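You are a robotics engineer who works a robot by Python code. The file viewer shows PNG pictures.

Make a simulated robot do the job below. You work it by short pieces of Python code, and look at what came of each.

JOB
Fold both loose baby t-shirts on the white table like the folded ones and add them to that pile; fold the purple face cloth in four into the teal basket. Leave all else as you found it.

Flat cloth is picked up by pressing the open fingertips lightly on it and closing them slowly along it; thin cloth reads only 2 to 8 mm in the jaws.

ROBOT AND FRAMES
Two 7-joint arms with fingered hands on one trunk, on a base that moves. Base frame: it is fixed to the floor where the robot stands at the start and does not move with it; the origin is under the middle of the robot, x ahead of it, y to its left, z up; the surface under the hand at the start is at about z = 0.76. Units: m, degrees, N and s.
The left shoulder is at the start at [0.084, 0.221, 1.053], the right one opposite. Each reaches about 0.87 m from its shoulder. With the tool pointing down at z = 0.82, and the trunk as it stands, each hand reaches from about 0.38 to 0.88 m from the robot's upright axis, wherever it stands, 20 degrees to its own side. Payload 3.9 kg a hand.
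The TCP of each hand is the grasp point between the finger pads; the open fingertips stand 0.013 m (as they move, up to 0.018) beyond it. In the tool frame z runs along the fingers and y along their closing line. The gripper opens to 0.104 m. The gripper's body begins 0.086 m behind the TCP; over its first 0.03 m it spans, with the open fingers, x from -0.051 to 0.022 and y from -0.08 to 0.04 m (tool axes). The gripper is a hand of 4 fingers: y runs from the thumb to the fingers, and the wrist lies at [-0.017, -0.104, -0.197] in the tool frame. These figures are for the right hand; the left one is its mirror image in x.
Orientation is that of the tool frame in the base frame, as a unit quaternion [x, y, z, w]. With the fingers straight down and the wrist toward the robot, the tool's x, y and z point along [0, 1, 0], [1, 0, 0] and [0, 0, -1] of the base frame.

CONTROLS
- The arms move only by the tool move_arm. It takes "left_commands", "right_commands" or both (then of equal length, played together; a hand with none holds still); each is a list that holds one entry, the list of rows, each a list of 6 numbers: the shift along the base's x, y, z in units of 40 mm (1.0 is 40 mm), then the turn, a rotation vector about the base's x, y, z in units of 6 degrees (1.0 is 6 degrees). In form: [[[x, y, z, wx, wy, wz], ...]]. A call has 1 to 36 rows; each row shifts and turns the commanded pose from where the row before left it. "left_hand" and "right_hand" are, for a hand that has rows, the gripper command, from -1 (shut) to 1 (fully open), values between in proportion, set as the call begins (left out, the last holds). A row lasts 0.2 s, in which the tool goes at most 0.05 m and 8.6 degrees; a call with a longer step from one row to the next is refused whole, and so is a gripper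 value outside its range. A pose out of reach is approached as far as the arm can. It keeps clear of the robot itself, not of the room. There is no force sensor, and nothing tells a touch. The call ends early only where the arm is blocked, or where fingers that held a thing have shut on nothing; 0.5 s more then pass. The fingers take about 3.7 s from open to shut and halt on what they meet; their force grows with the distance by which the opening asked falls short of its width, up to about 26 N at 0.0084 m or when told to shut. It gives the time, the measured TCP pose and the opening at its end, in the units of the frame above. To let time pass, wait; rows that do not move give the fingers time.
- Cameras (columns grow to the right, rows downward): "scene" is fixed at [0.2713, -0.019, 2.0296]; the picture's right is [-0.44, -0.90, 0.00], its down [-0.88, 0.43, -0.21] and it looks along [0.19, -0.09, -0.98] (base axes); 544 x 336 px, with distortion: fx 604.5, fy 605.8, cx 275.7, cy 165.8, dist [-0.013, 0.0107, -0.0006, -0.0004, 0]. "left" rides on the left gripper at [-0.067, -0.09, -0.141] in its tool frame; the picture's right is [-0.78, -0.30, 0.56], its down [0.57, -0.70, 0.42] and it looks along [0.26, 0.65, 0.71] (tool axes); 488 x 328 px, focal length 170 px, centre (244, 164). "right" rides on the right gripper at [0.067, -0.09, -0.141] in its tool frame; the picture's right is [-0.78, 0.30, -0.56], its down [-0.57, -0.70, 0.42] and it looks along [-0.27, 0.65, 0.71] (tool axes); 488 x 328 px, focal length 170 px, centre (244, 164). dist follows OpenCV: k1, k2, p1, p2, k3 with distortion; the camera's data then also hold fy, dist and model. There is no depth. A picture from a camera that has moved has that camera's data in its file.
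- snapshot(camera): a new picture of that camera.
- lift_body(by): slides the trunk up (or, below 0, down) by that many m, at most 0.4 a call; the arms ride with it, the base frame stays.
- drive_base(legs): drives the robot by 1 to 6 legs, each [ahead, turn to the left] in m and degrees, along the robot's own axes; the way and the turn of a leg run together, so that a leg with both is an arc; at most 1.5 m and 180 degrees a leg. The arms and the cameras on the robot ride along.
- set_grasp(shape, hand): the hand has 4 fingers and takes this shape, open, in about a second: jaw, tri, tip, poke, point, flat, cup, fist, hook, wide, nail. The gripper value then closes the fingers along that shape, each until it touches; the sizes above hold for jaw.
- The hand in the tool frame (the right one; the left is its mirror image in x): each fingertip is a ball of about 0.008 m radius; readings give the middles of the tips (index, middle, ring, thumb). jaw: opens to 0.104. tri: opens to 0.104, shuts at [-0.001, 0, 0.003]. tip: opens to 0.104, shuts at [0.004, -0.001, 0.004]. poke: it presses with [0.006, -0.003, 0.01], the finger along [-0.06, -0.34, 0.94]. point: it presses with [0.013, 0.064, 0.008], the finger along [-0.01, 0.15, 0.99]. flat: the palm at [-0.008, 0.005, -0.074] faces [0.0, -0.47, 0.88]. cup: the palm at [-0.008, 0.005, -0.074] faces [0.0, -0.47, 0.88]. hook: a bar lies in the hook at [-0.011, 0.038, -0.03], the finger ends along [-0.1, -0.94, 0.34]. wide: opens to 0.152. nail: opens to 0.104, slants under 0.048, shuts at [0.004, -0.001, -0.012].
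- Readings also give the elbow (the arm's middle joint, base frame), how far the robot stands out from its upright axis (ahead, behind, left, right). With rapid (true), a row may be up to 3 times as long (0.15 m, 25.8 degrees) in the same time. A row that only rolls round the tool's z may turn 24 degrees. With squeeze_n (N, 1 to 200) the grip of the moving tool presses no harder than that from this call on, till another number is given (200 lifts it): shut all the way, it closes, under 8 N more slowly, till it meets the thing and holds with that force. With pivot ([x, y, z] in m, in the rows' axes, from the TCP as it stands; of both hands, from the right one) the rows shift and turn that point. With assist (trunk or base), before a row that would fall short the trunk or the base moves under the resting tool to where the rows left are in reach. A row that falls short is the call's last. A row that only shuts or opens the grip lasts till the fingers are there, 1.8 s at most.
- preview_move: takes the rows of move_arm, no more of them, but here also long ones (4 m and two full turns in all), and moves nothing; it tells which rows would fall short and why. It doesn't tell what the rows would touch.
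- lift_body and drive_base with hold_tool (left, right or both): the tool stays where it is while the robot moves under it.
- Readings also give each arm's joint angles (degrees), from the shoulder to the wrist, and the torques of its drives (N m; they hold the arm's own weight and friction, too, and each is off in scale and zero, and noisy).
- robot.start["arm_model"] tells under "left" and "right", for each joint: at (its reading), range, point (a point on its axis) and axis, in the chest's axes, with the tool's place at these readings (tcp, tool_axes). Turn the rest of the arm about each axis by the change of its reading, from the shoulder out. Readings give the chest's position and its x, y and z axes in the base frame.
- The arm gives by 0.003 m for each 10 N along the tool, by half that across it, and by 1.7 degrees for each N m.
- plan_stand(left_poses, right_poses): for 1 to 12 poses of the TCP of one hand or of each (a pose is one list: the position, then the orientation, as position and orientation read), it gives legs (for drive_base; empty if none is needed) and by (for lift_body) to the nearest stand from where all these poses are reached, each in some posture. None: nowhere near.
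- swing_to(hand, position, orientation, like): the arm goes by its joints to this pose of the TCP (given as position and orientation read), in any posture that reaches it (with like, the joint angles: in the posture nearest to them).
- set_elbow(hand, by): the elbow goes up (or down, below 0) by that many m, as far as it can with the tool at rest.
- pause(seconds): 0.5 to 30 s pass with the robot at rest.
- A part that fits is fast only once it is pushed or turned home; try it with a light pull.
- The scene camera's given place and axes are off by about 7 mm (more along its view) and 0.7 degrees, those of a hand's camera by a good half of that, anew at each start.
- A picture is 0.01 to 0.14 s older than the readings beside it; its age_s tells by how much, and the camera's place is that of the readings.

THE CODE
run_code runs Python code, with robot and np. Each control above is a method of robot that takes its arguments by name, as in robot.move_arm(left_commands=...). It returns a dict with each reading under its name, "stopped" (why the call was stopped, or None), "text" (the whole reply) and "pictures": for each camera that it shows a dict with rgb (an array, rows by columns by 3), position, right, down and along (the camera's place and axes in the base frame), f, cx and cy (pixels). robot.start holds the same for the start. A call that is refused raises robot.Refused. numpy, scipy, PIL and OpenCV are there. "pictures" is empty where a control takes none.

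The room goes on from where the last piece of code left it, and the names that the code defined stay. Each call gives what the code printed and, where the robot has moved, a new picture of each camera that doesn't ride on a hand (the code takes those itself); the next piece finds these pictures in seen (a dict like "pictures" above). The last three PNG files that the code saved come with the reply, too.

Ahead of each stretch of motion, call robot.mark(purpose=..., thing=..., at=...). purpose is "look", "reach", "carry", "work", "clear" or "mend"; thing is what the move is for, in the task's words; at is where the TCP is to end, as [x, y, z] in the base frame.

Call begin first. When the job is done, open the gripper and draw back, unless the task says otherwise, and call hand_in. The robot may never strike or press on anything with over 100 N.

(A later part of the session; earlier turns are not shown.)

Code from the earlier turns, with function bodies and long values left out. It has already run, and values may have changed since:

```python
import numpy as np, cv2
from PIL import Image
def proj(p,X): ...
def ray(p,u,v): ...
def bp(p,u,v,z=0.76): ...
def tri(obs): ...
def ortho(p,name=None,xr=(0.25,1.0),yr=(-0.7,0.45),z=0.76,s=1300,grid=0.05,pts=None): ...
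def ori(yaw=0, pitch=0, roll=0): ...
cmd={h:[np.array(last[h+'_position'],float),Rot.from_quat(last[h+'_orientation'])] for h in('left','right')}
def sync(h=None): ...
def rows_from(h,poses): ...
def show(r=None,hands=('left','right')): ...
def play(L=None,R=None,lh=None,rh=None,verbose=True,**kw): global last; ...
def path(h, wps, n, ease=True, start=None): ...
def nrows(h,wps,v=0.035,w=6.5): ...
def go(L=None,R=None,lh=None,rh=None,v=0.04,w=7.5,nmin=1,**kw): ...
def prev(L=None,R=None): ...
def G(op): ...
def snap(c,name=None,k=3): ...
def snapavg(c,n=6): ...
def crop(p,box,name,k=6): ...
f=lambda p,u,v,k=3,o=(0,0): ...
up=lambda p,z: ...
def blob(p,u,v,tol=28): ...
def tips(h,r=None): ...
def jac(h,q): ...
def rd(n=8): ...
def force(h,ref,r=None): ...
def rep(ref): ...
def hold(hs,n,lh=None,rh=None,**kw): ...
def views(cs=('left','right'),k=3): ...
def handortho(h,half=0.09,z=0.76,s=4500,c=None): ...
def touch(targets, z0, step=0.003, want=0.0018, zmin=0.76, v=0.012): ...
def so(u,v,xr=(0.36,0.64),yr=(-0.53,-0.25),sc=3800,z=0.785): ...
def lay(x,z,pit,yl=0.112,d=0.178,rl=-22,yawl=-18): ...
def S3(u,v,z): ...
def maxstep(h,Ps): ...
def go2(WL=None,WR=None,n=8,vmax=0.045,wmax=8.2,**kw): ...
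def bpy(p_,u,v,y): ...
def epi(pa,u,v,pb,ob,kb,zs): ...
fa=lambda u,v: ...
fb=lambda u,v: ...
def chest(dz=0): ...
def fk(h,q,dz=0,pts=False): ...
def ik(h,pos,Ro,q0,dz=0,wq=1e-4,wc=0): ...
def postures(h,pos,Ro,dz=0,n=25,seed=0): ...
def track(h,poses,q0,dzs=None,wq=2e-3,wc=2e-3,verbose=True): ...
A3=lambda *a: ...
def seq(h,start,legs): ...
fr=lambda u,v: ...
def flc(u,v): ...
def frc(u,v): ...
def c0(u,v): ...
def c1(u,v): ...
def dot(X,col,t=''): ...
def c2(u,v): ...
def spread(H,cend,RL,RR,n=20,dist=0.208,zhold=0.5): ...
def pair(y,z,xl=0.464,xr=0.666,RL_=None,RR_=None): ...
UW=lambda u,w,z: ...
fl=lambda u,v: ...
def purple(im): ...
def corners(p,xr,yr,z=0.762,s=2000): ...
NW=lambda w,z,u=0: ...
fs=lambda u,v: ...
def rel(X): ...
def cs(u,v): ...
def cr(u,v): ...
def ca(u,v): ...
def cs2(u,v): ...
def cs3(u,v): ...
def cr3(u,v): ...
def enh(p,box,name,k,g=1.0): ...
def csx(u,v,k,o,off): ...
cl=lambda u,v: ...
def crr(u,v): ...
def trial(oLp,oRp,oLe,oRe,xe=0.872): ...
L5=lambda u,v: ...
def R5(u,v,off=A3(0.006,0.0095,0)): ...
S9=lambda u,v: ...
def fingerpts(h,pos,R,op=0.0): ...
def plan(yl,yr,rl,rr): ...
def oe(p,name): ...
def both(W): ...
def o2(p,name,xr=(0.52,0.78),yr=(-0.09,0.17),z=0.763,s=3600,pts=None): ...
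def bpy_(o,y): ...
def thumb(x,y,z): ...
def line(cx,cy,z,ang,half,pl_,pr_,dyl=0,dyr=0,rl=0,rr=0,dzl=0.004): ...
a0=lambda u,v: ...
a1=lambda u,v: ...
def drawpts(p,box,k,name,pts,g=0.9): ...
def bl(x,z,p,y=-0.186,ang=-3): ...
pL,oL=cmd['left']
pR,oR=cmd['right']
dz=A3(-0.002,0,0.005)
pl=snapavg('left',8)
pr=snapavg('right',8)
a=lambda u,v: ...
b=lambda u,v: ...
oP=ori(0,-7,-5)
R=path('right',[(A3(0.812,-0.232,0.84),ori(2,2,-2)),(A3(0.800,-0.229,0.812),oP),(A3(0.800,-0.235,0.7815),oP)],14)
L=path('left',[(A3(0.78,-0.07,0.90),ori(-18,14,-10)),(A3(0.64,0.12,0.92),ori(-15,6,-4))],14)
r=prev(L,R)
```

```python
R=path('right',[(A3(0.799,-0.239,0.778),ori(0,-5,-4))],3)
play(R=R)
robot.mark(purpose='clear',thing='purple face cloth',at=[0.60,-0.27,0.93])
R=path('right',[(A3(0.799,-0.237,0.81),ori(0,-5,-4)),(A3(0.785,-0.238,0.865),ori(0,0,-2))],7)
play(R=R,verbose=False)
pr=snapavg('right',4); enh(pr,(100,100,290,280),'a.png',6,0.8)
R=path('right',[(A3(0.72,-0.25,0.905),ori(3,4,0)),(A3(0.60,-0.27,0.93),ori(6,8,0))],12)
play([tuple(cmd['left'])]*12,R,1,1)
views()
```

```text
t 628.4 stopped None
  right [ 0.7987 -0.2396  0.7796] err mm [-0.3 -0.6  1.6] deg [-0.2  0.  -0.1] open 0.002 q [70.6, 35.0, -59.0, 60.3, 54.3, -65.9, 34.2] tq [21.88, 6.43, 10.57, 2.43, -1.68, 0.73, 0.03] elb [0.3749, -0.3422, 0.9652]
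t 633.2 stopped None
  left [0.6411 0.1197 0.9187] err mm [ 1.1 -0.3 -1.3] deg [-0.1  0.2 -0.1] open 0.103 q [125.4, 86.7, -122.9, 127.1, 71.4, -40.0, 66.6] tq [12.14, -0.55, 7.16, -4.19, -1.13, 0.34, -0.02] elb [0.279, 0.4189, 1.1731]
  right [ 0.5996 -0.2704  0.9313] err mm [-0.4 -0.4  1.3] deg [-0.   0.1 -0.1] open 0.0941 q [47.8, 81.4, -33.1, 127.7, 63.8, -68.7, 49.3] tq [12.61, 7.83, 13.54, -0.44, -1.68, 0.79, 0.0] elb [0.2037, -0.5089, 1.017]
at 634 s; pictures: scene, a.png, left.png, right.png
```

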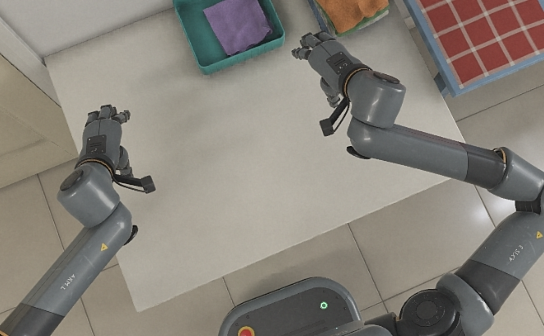

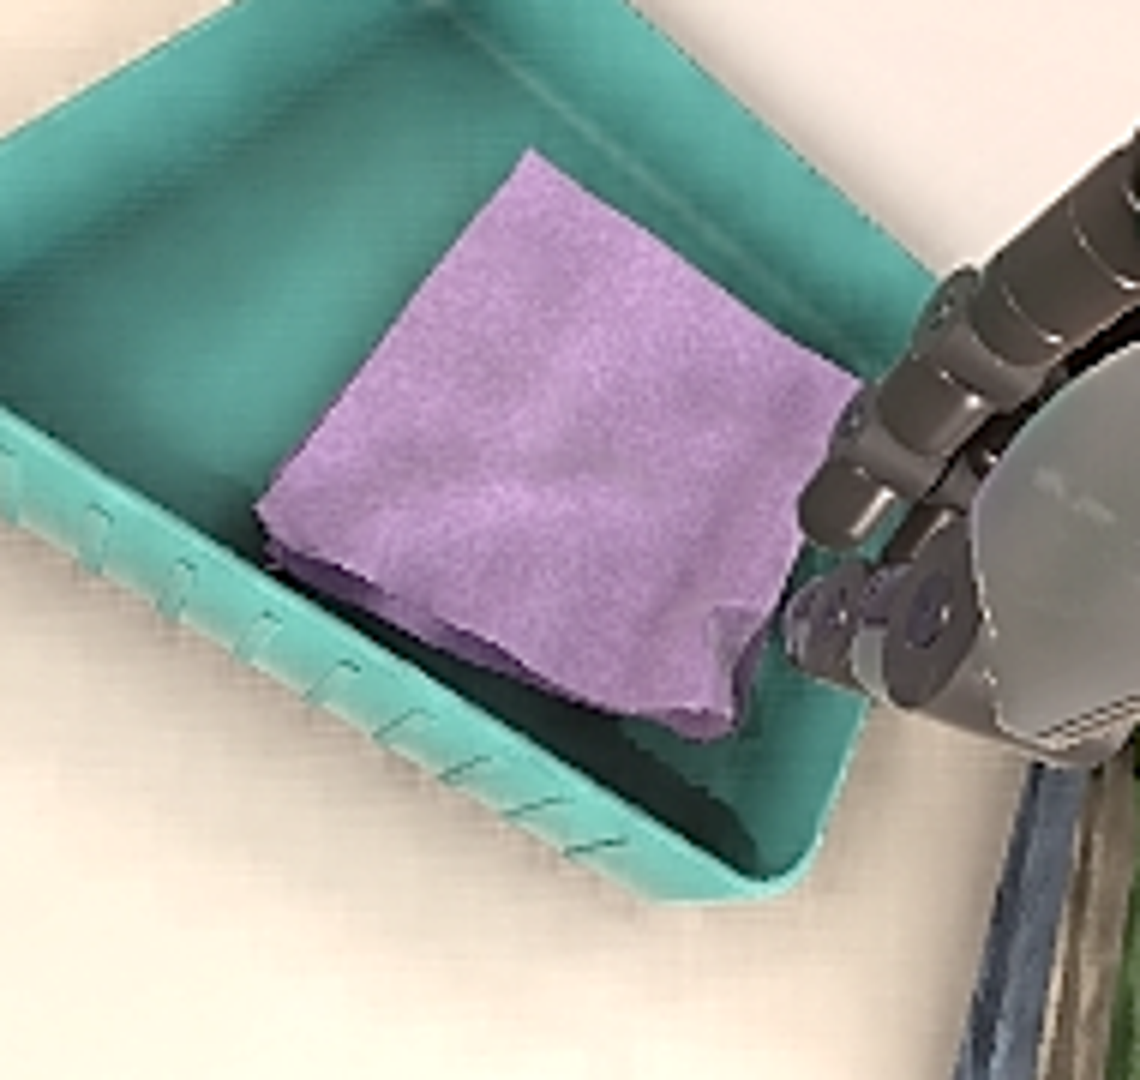

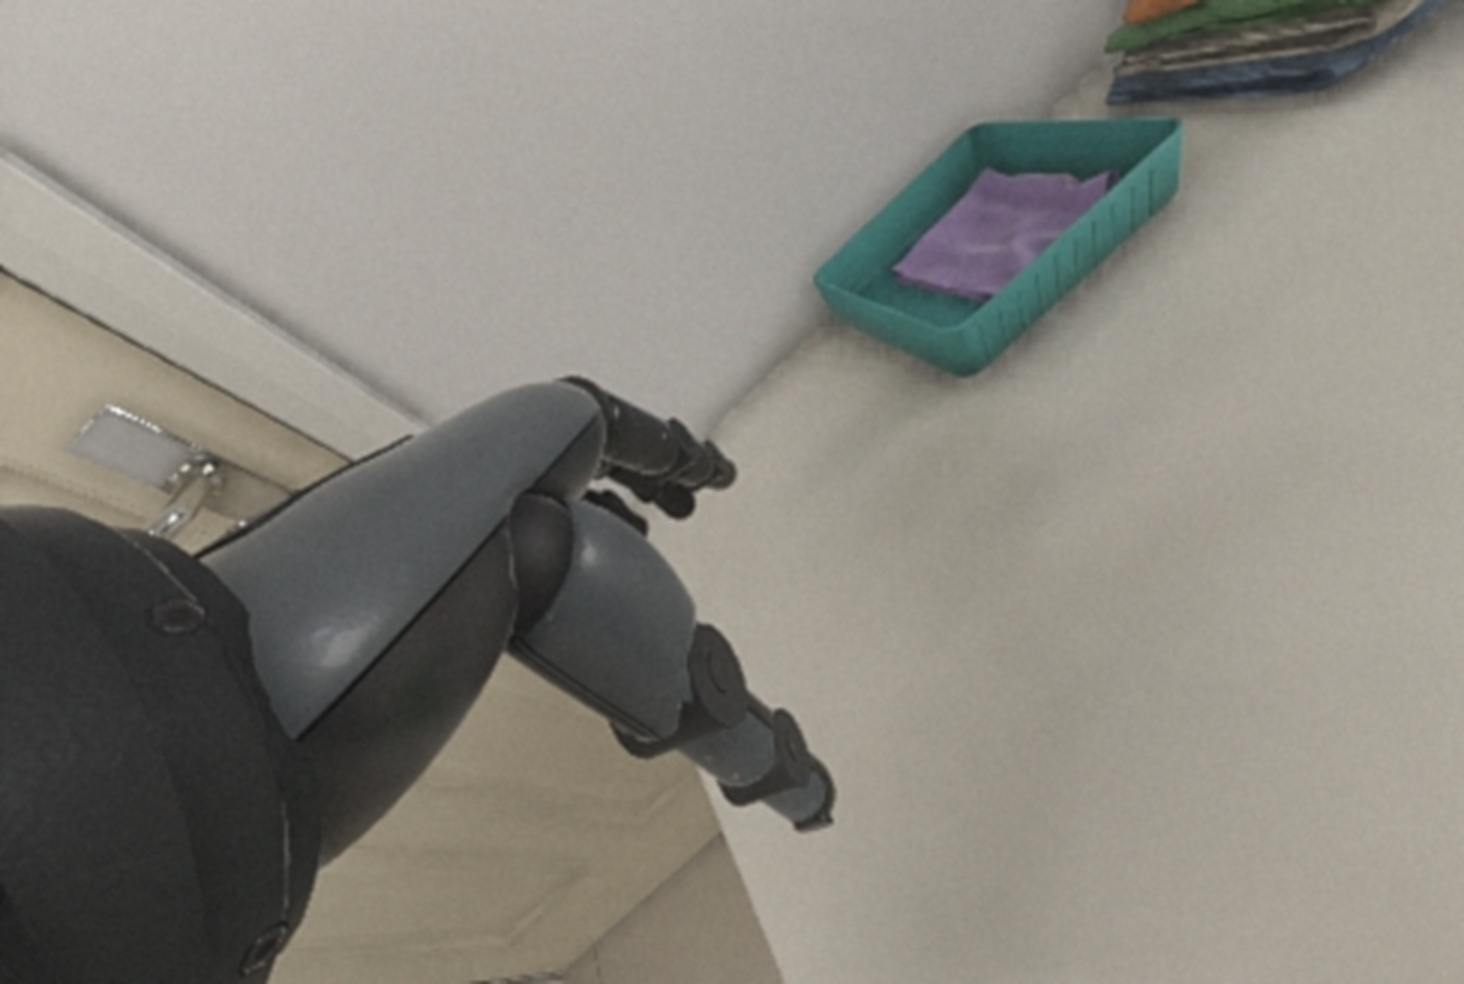

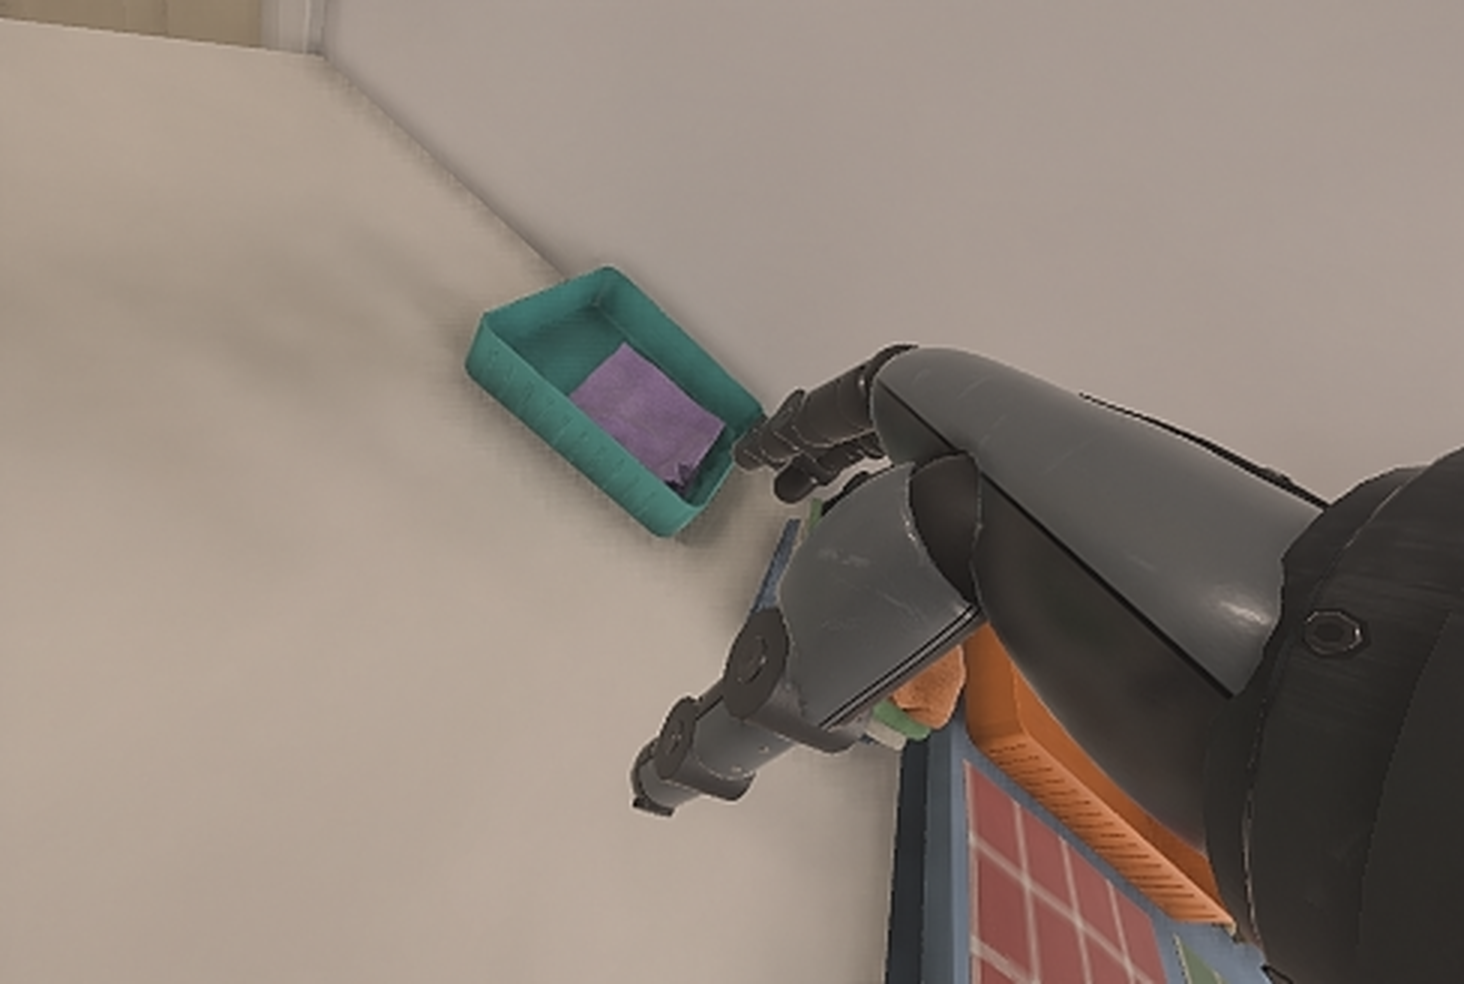

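```python
ps=snapavg('scene',6); p0=robot.start['pictures']['scene']
i0=ortho(p0,None,xr=(0.66,0.96),yr=(-0.6,0.0),z=0.78,s=2000); i1=ortho(ps,None,xr=(0.66,0.96),yr=(-0.6,0.0),z=0.78,s=2000)
im=Image.new('RGB',(i0.width,i0.height*2)); im.paste(i0,(0,0)); im.paste(i1,(0,i0.height)); im.save('a.png')
im=Image.new('RGB',(1088,1344)); im.paste(Image.fromarray(p0['rgb']).resize((1088,672),Image.LANCZOS),(0,0)); im.paste(Image.fromarray(ps['rgb']).resize((1088,672),Image.LANCZOS),(0,672)); im.save('b.png')
print(corners(ps,(0.72,0.95),(-0.31,-0.06),0.778,3000))
```

```text
(array([[ 0.8713, -0.2617],
       [ 0.9017, -0.2003],
       [ 0.8993, -0.1467],
       [ 0.7987, -0.1473],
       [ 0.782 , -0.1513],
       [ 0.7763, -0.189 ],
       [ 0.781 , -0.2327],
       [ 0.7903, -0.2577],
       [ 0.8107, -0.2497],
       [ 0.815 , -0.2577],
       [ 0.828 , -0.262 ]]), 0.012635666666666665)
at 636 s; pictures: a.png, b.png
```

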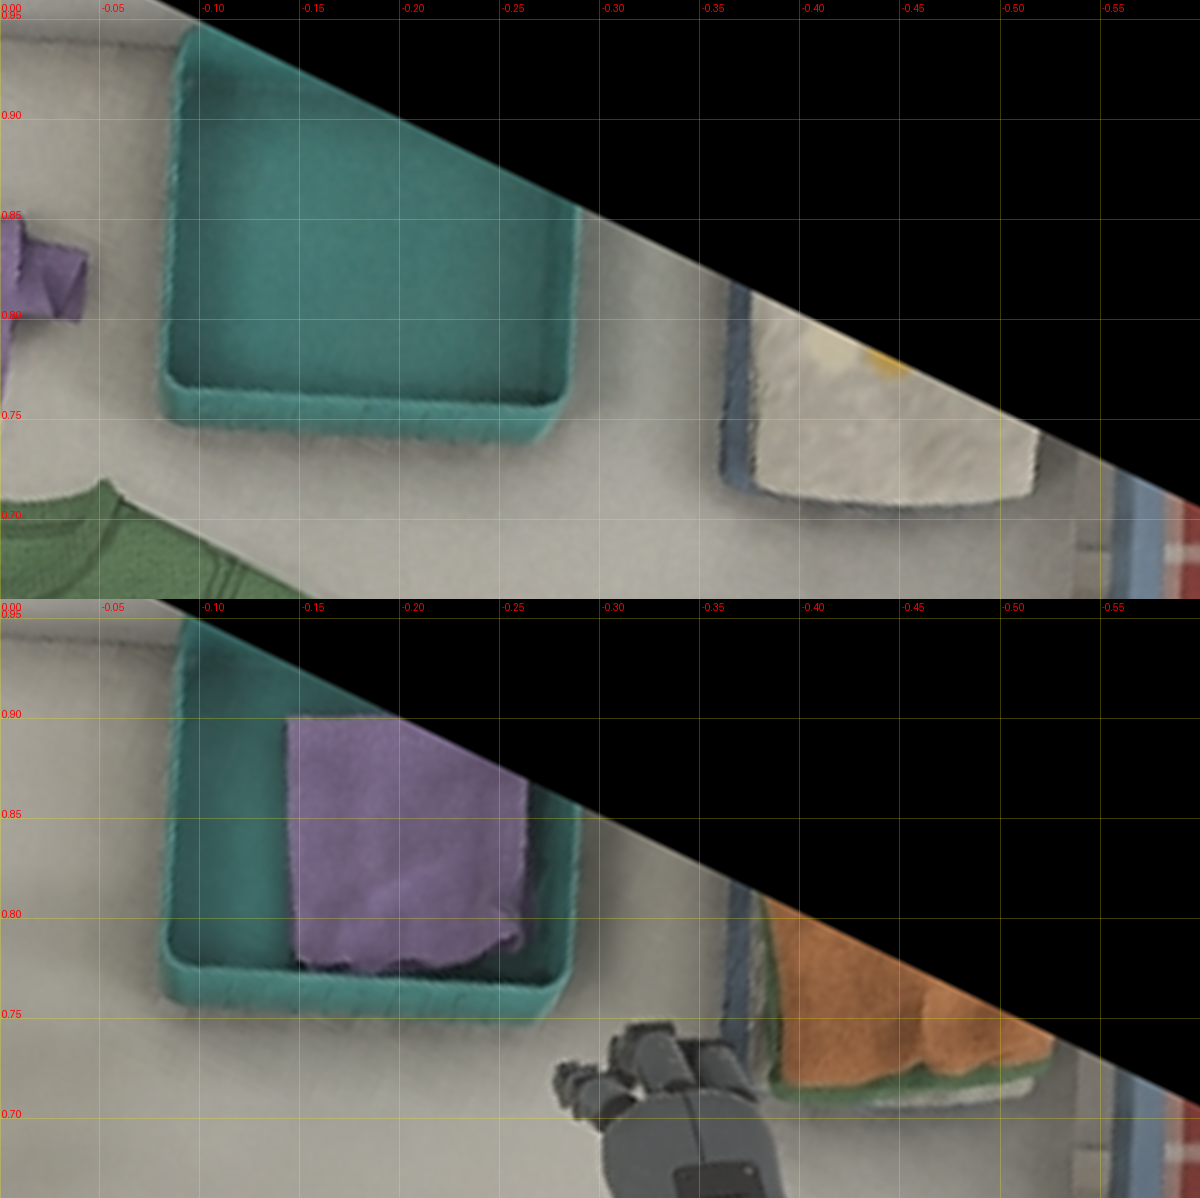

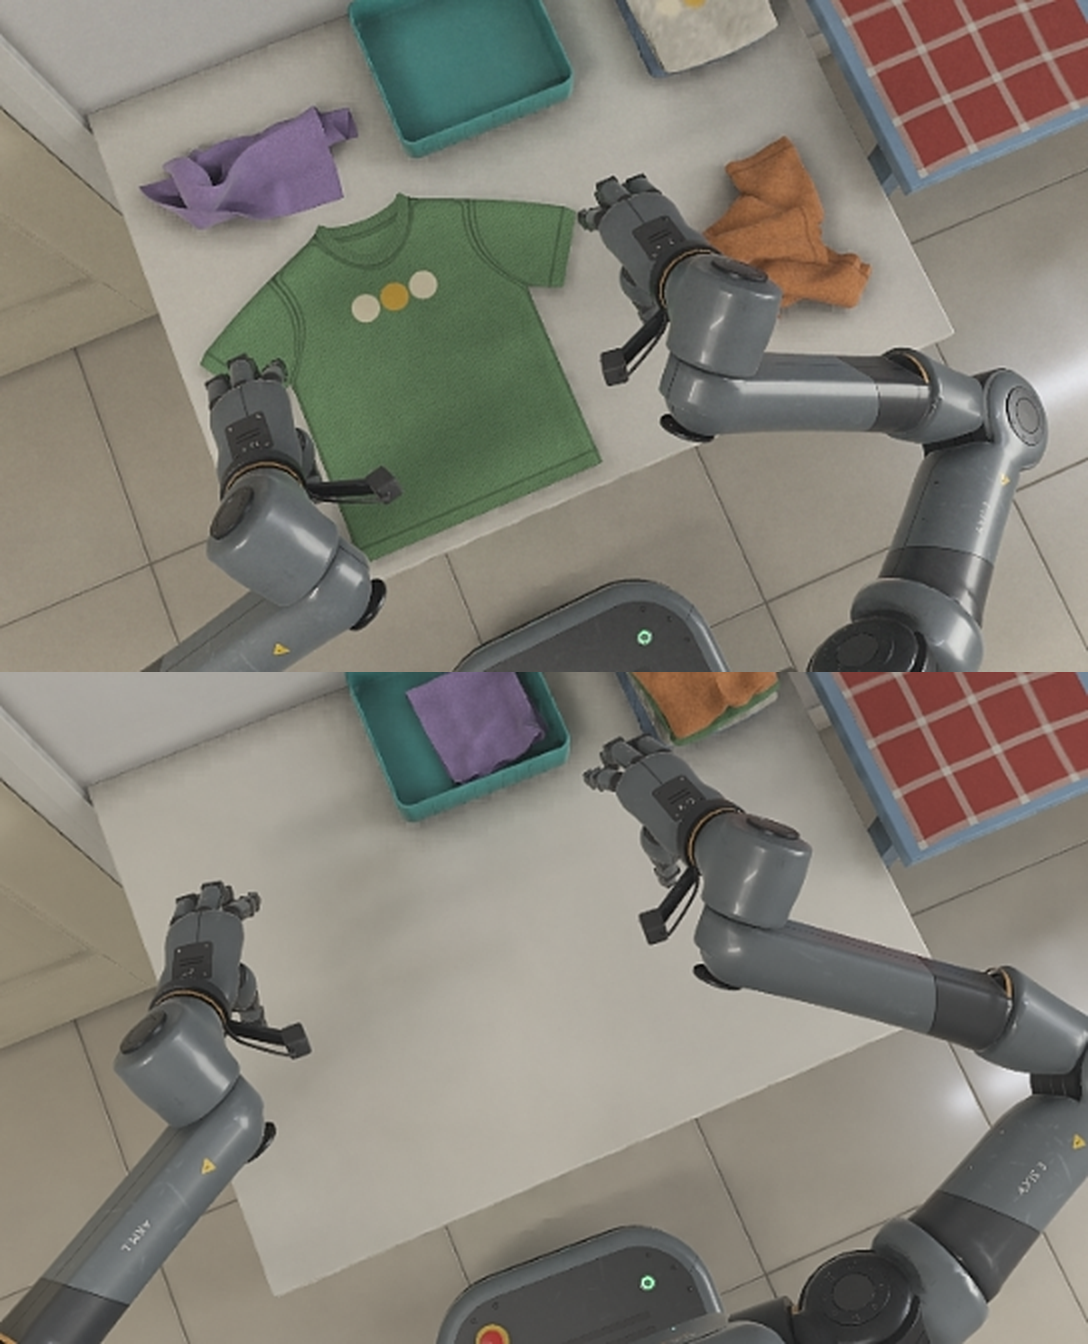

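Request:
hand_in()

```text
Handed in.
```

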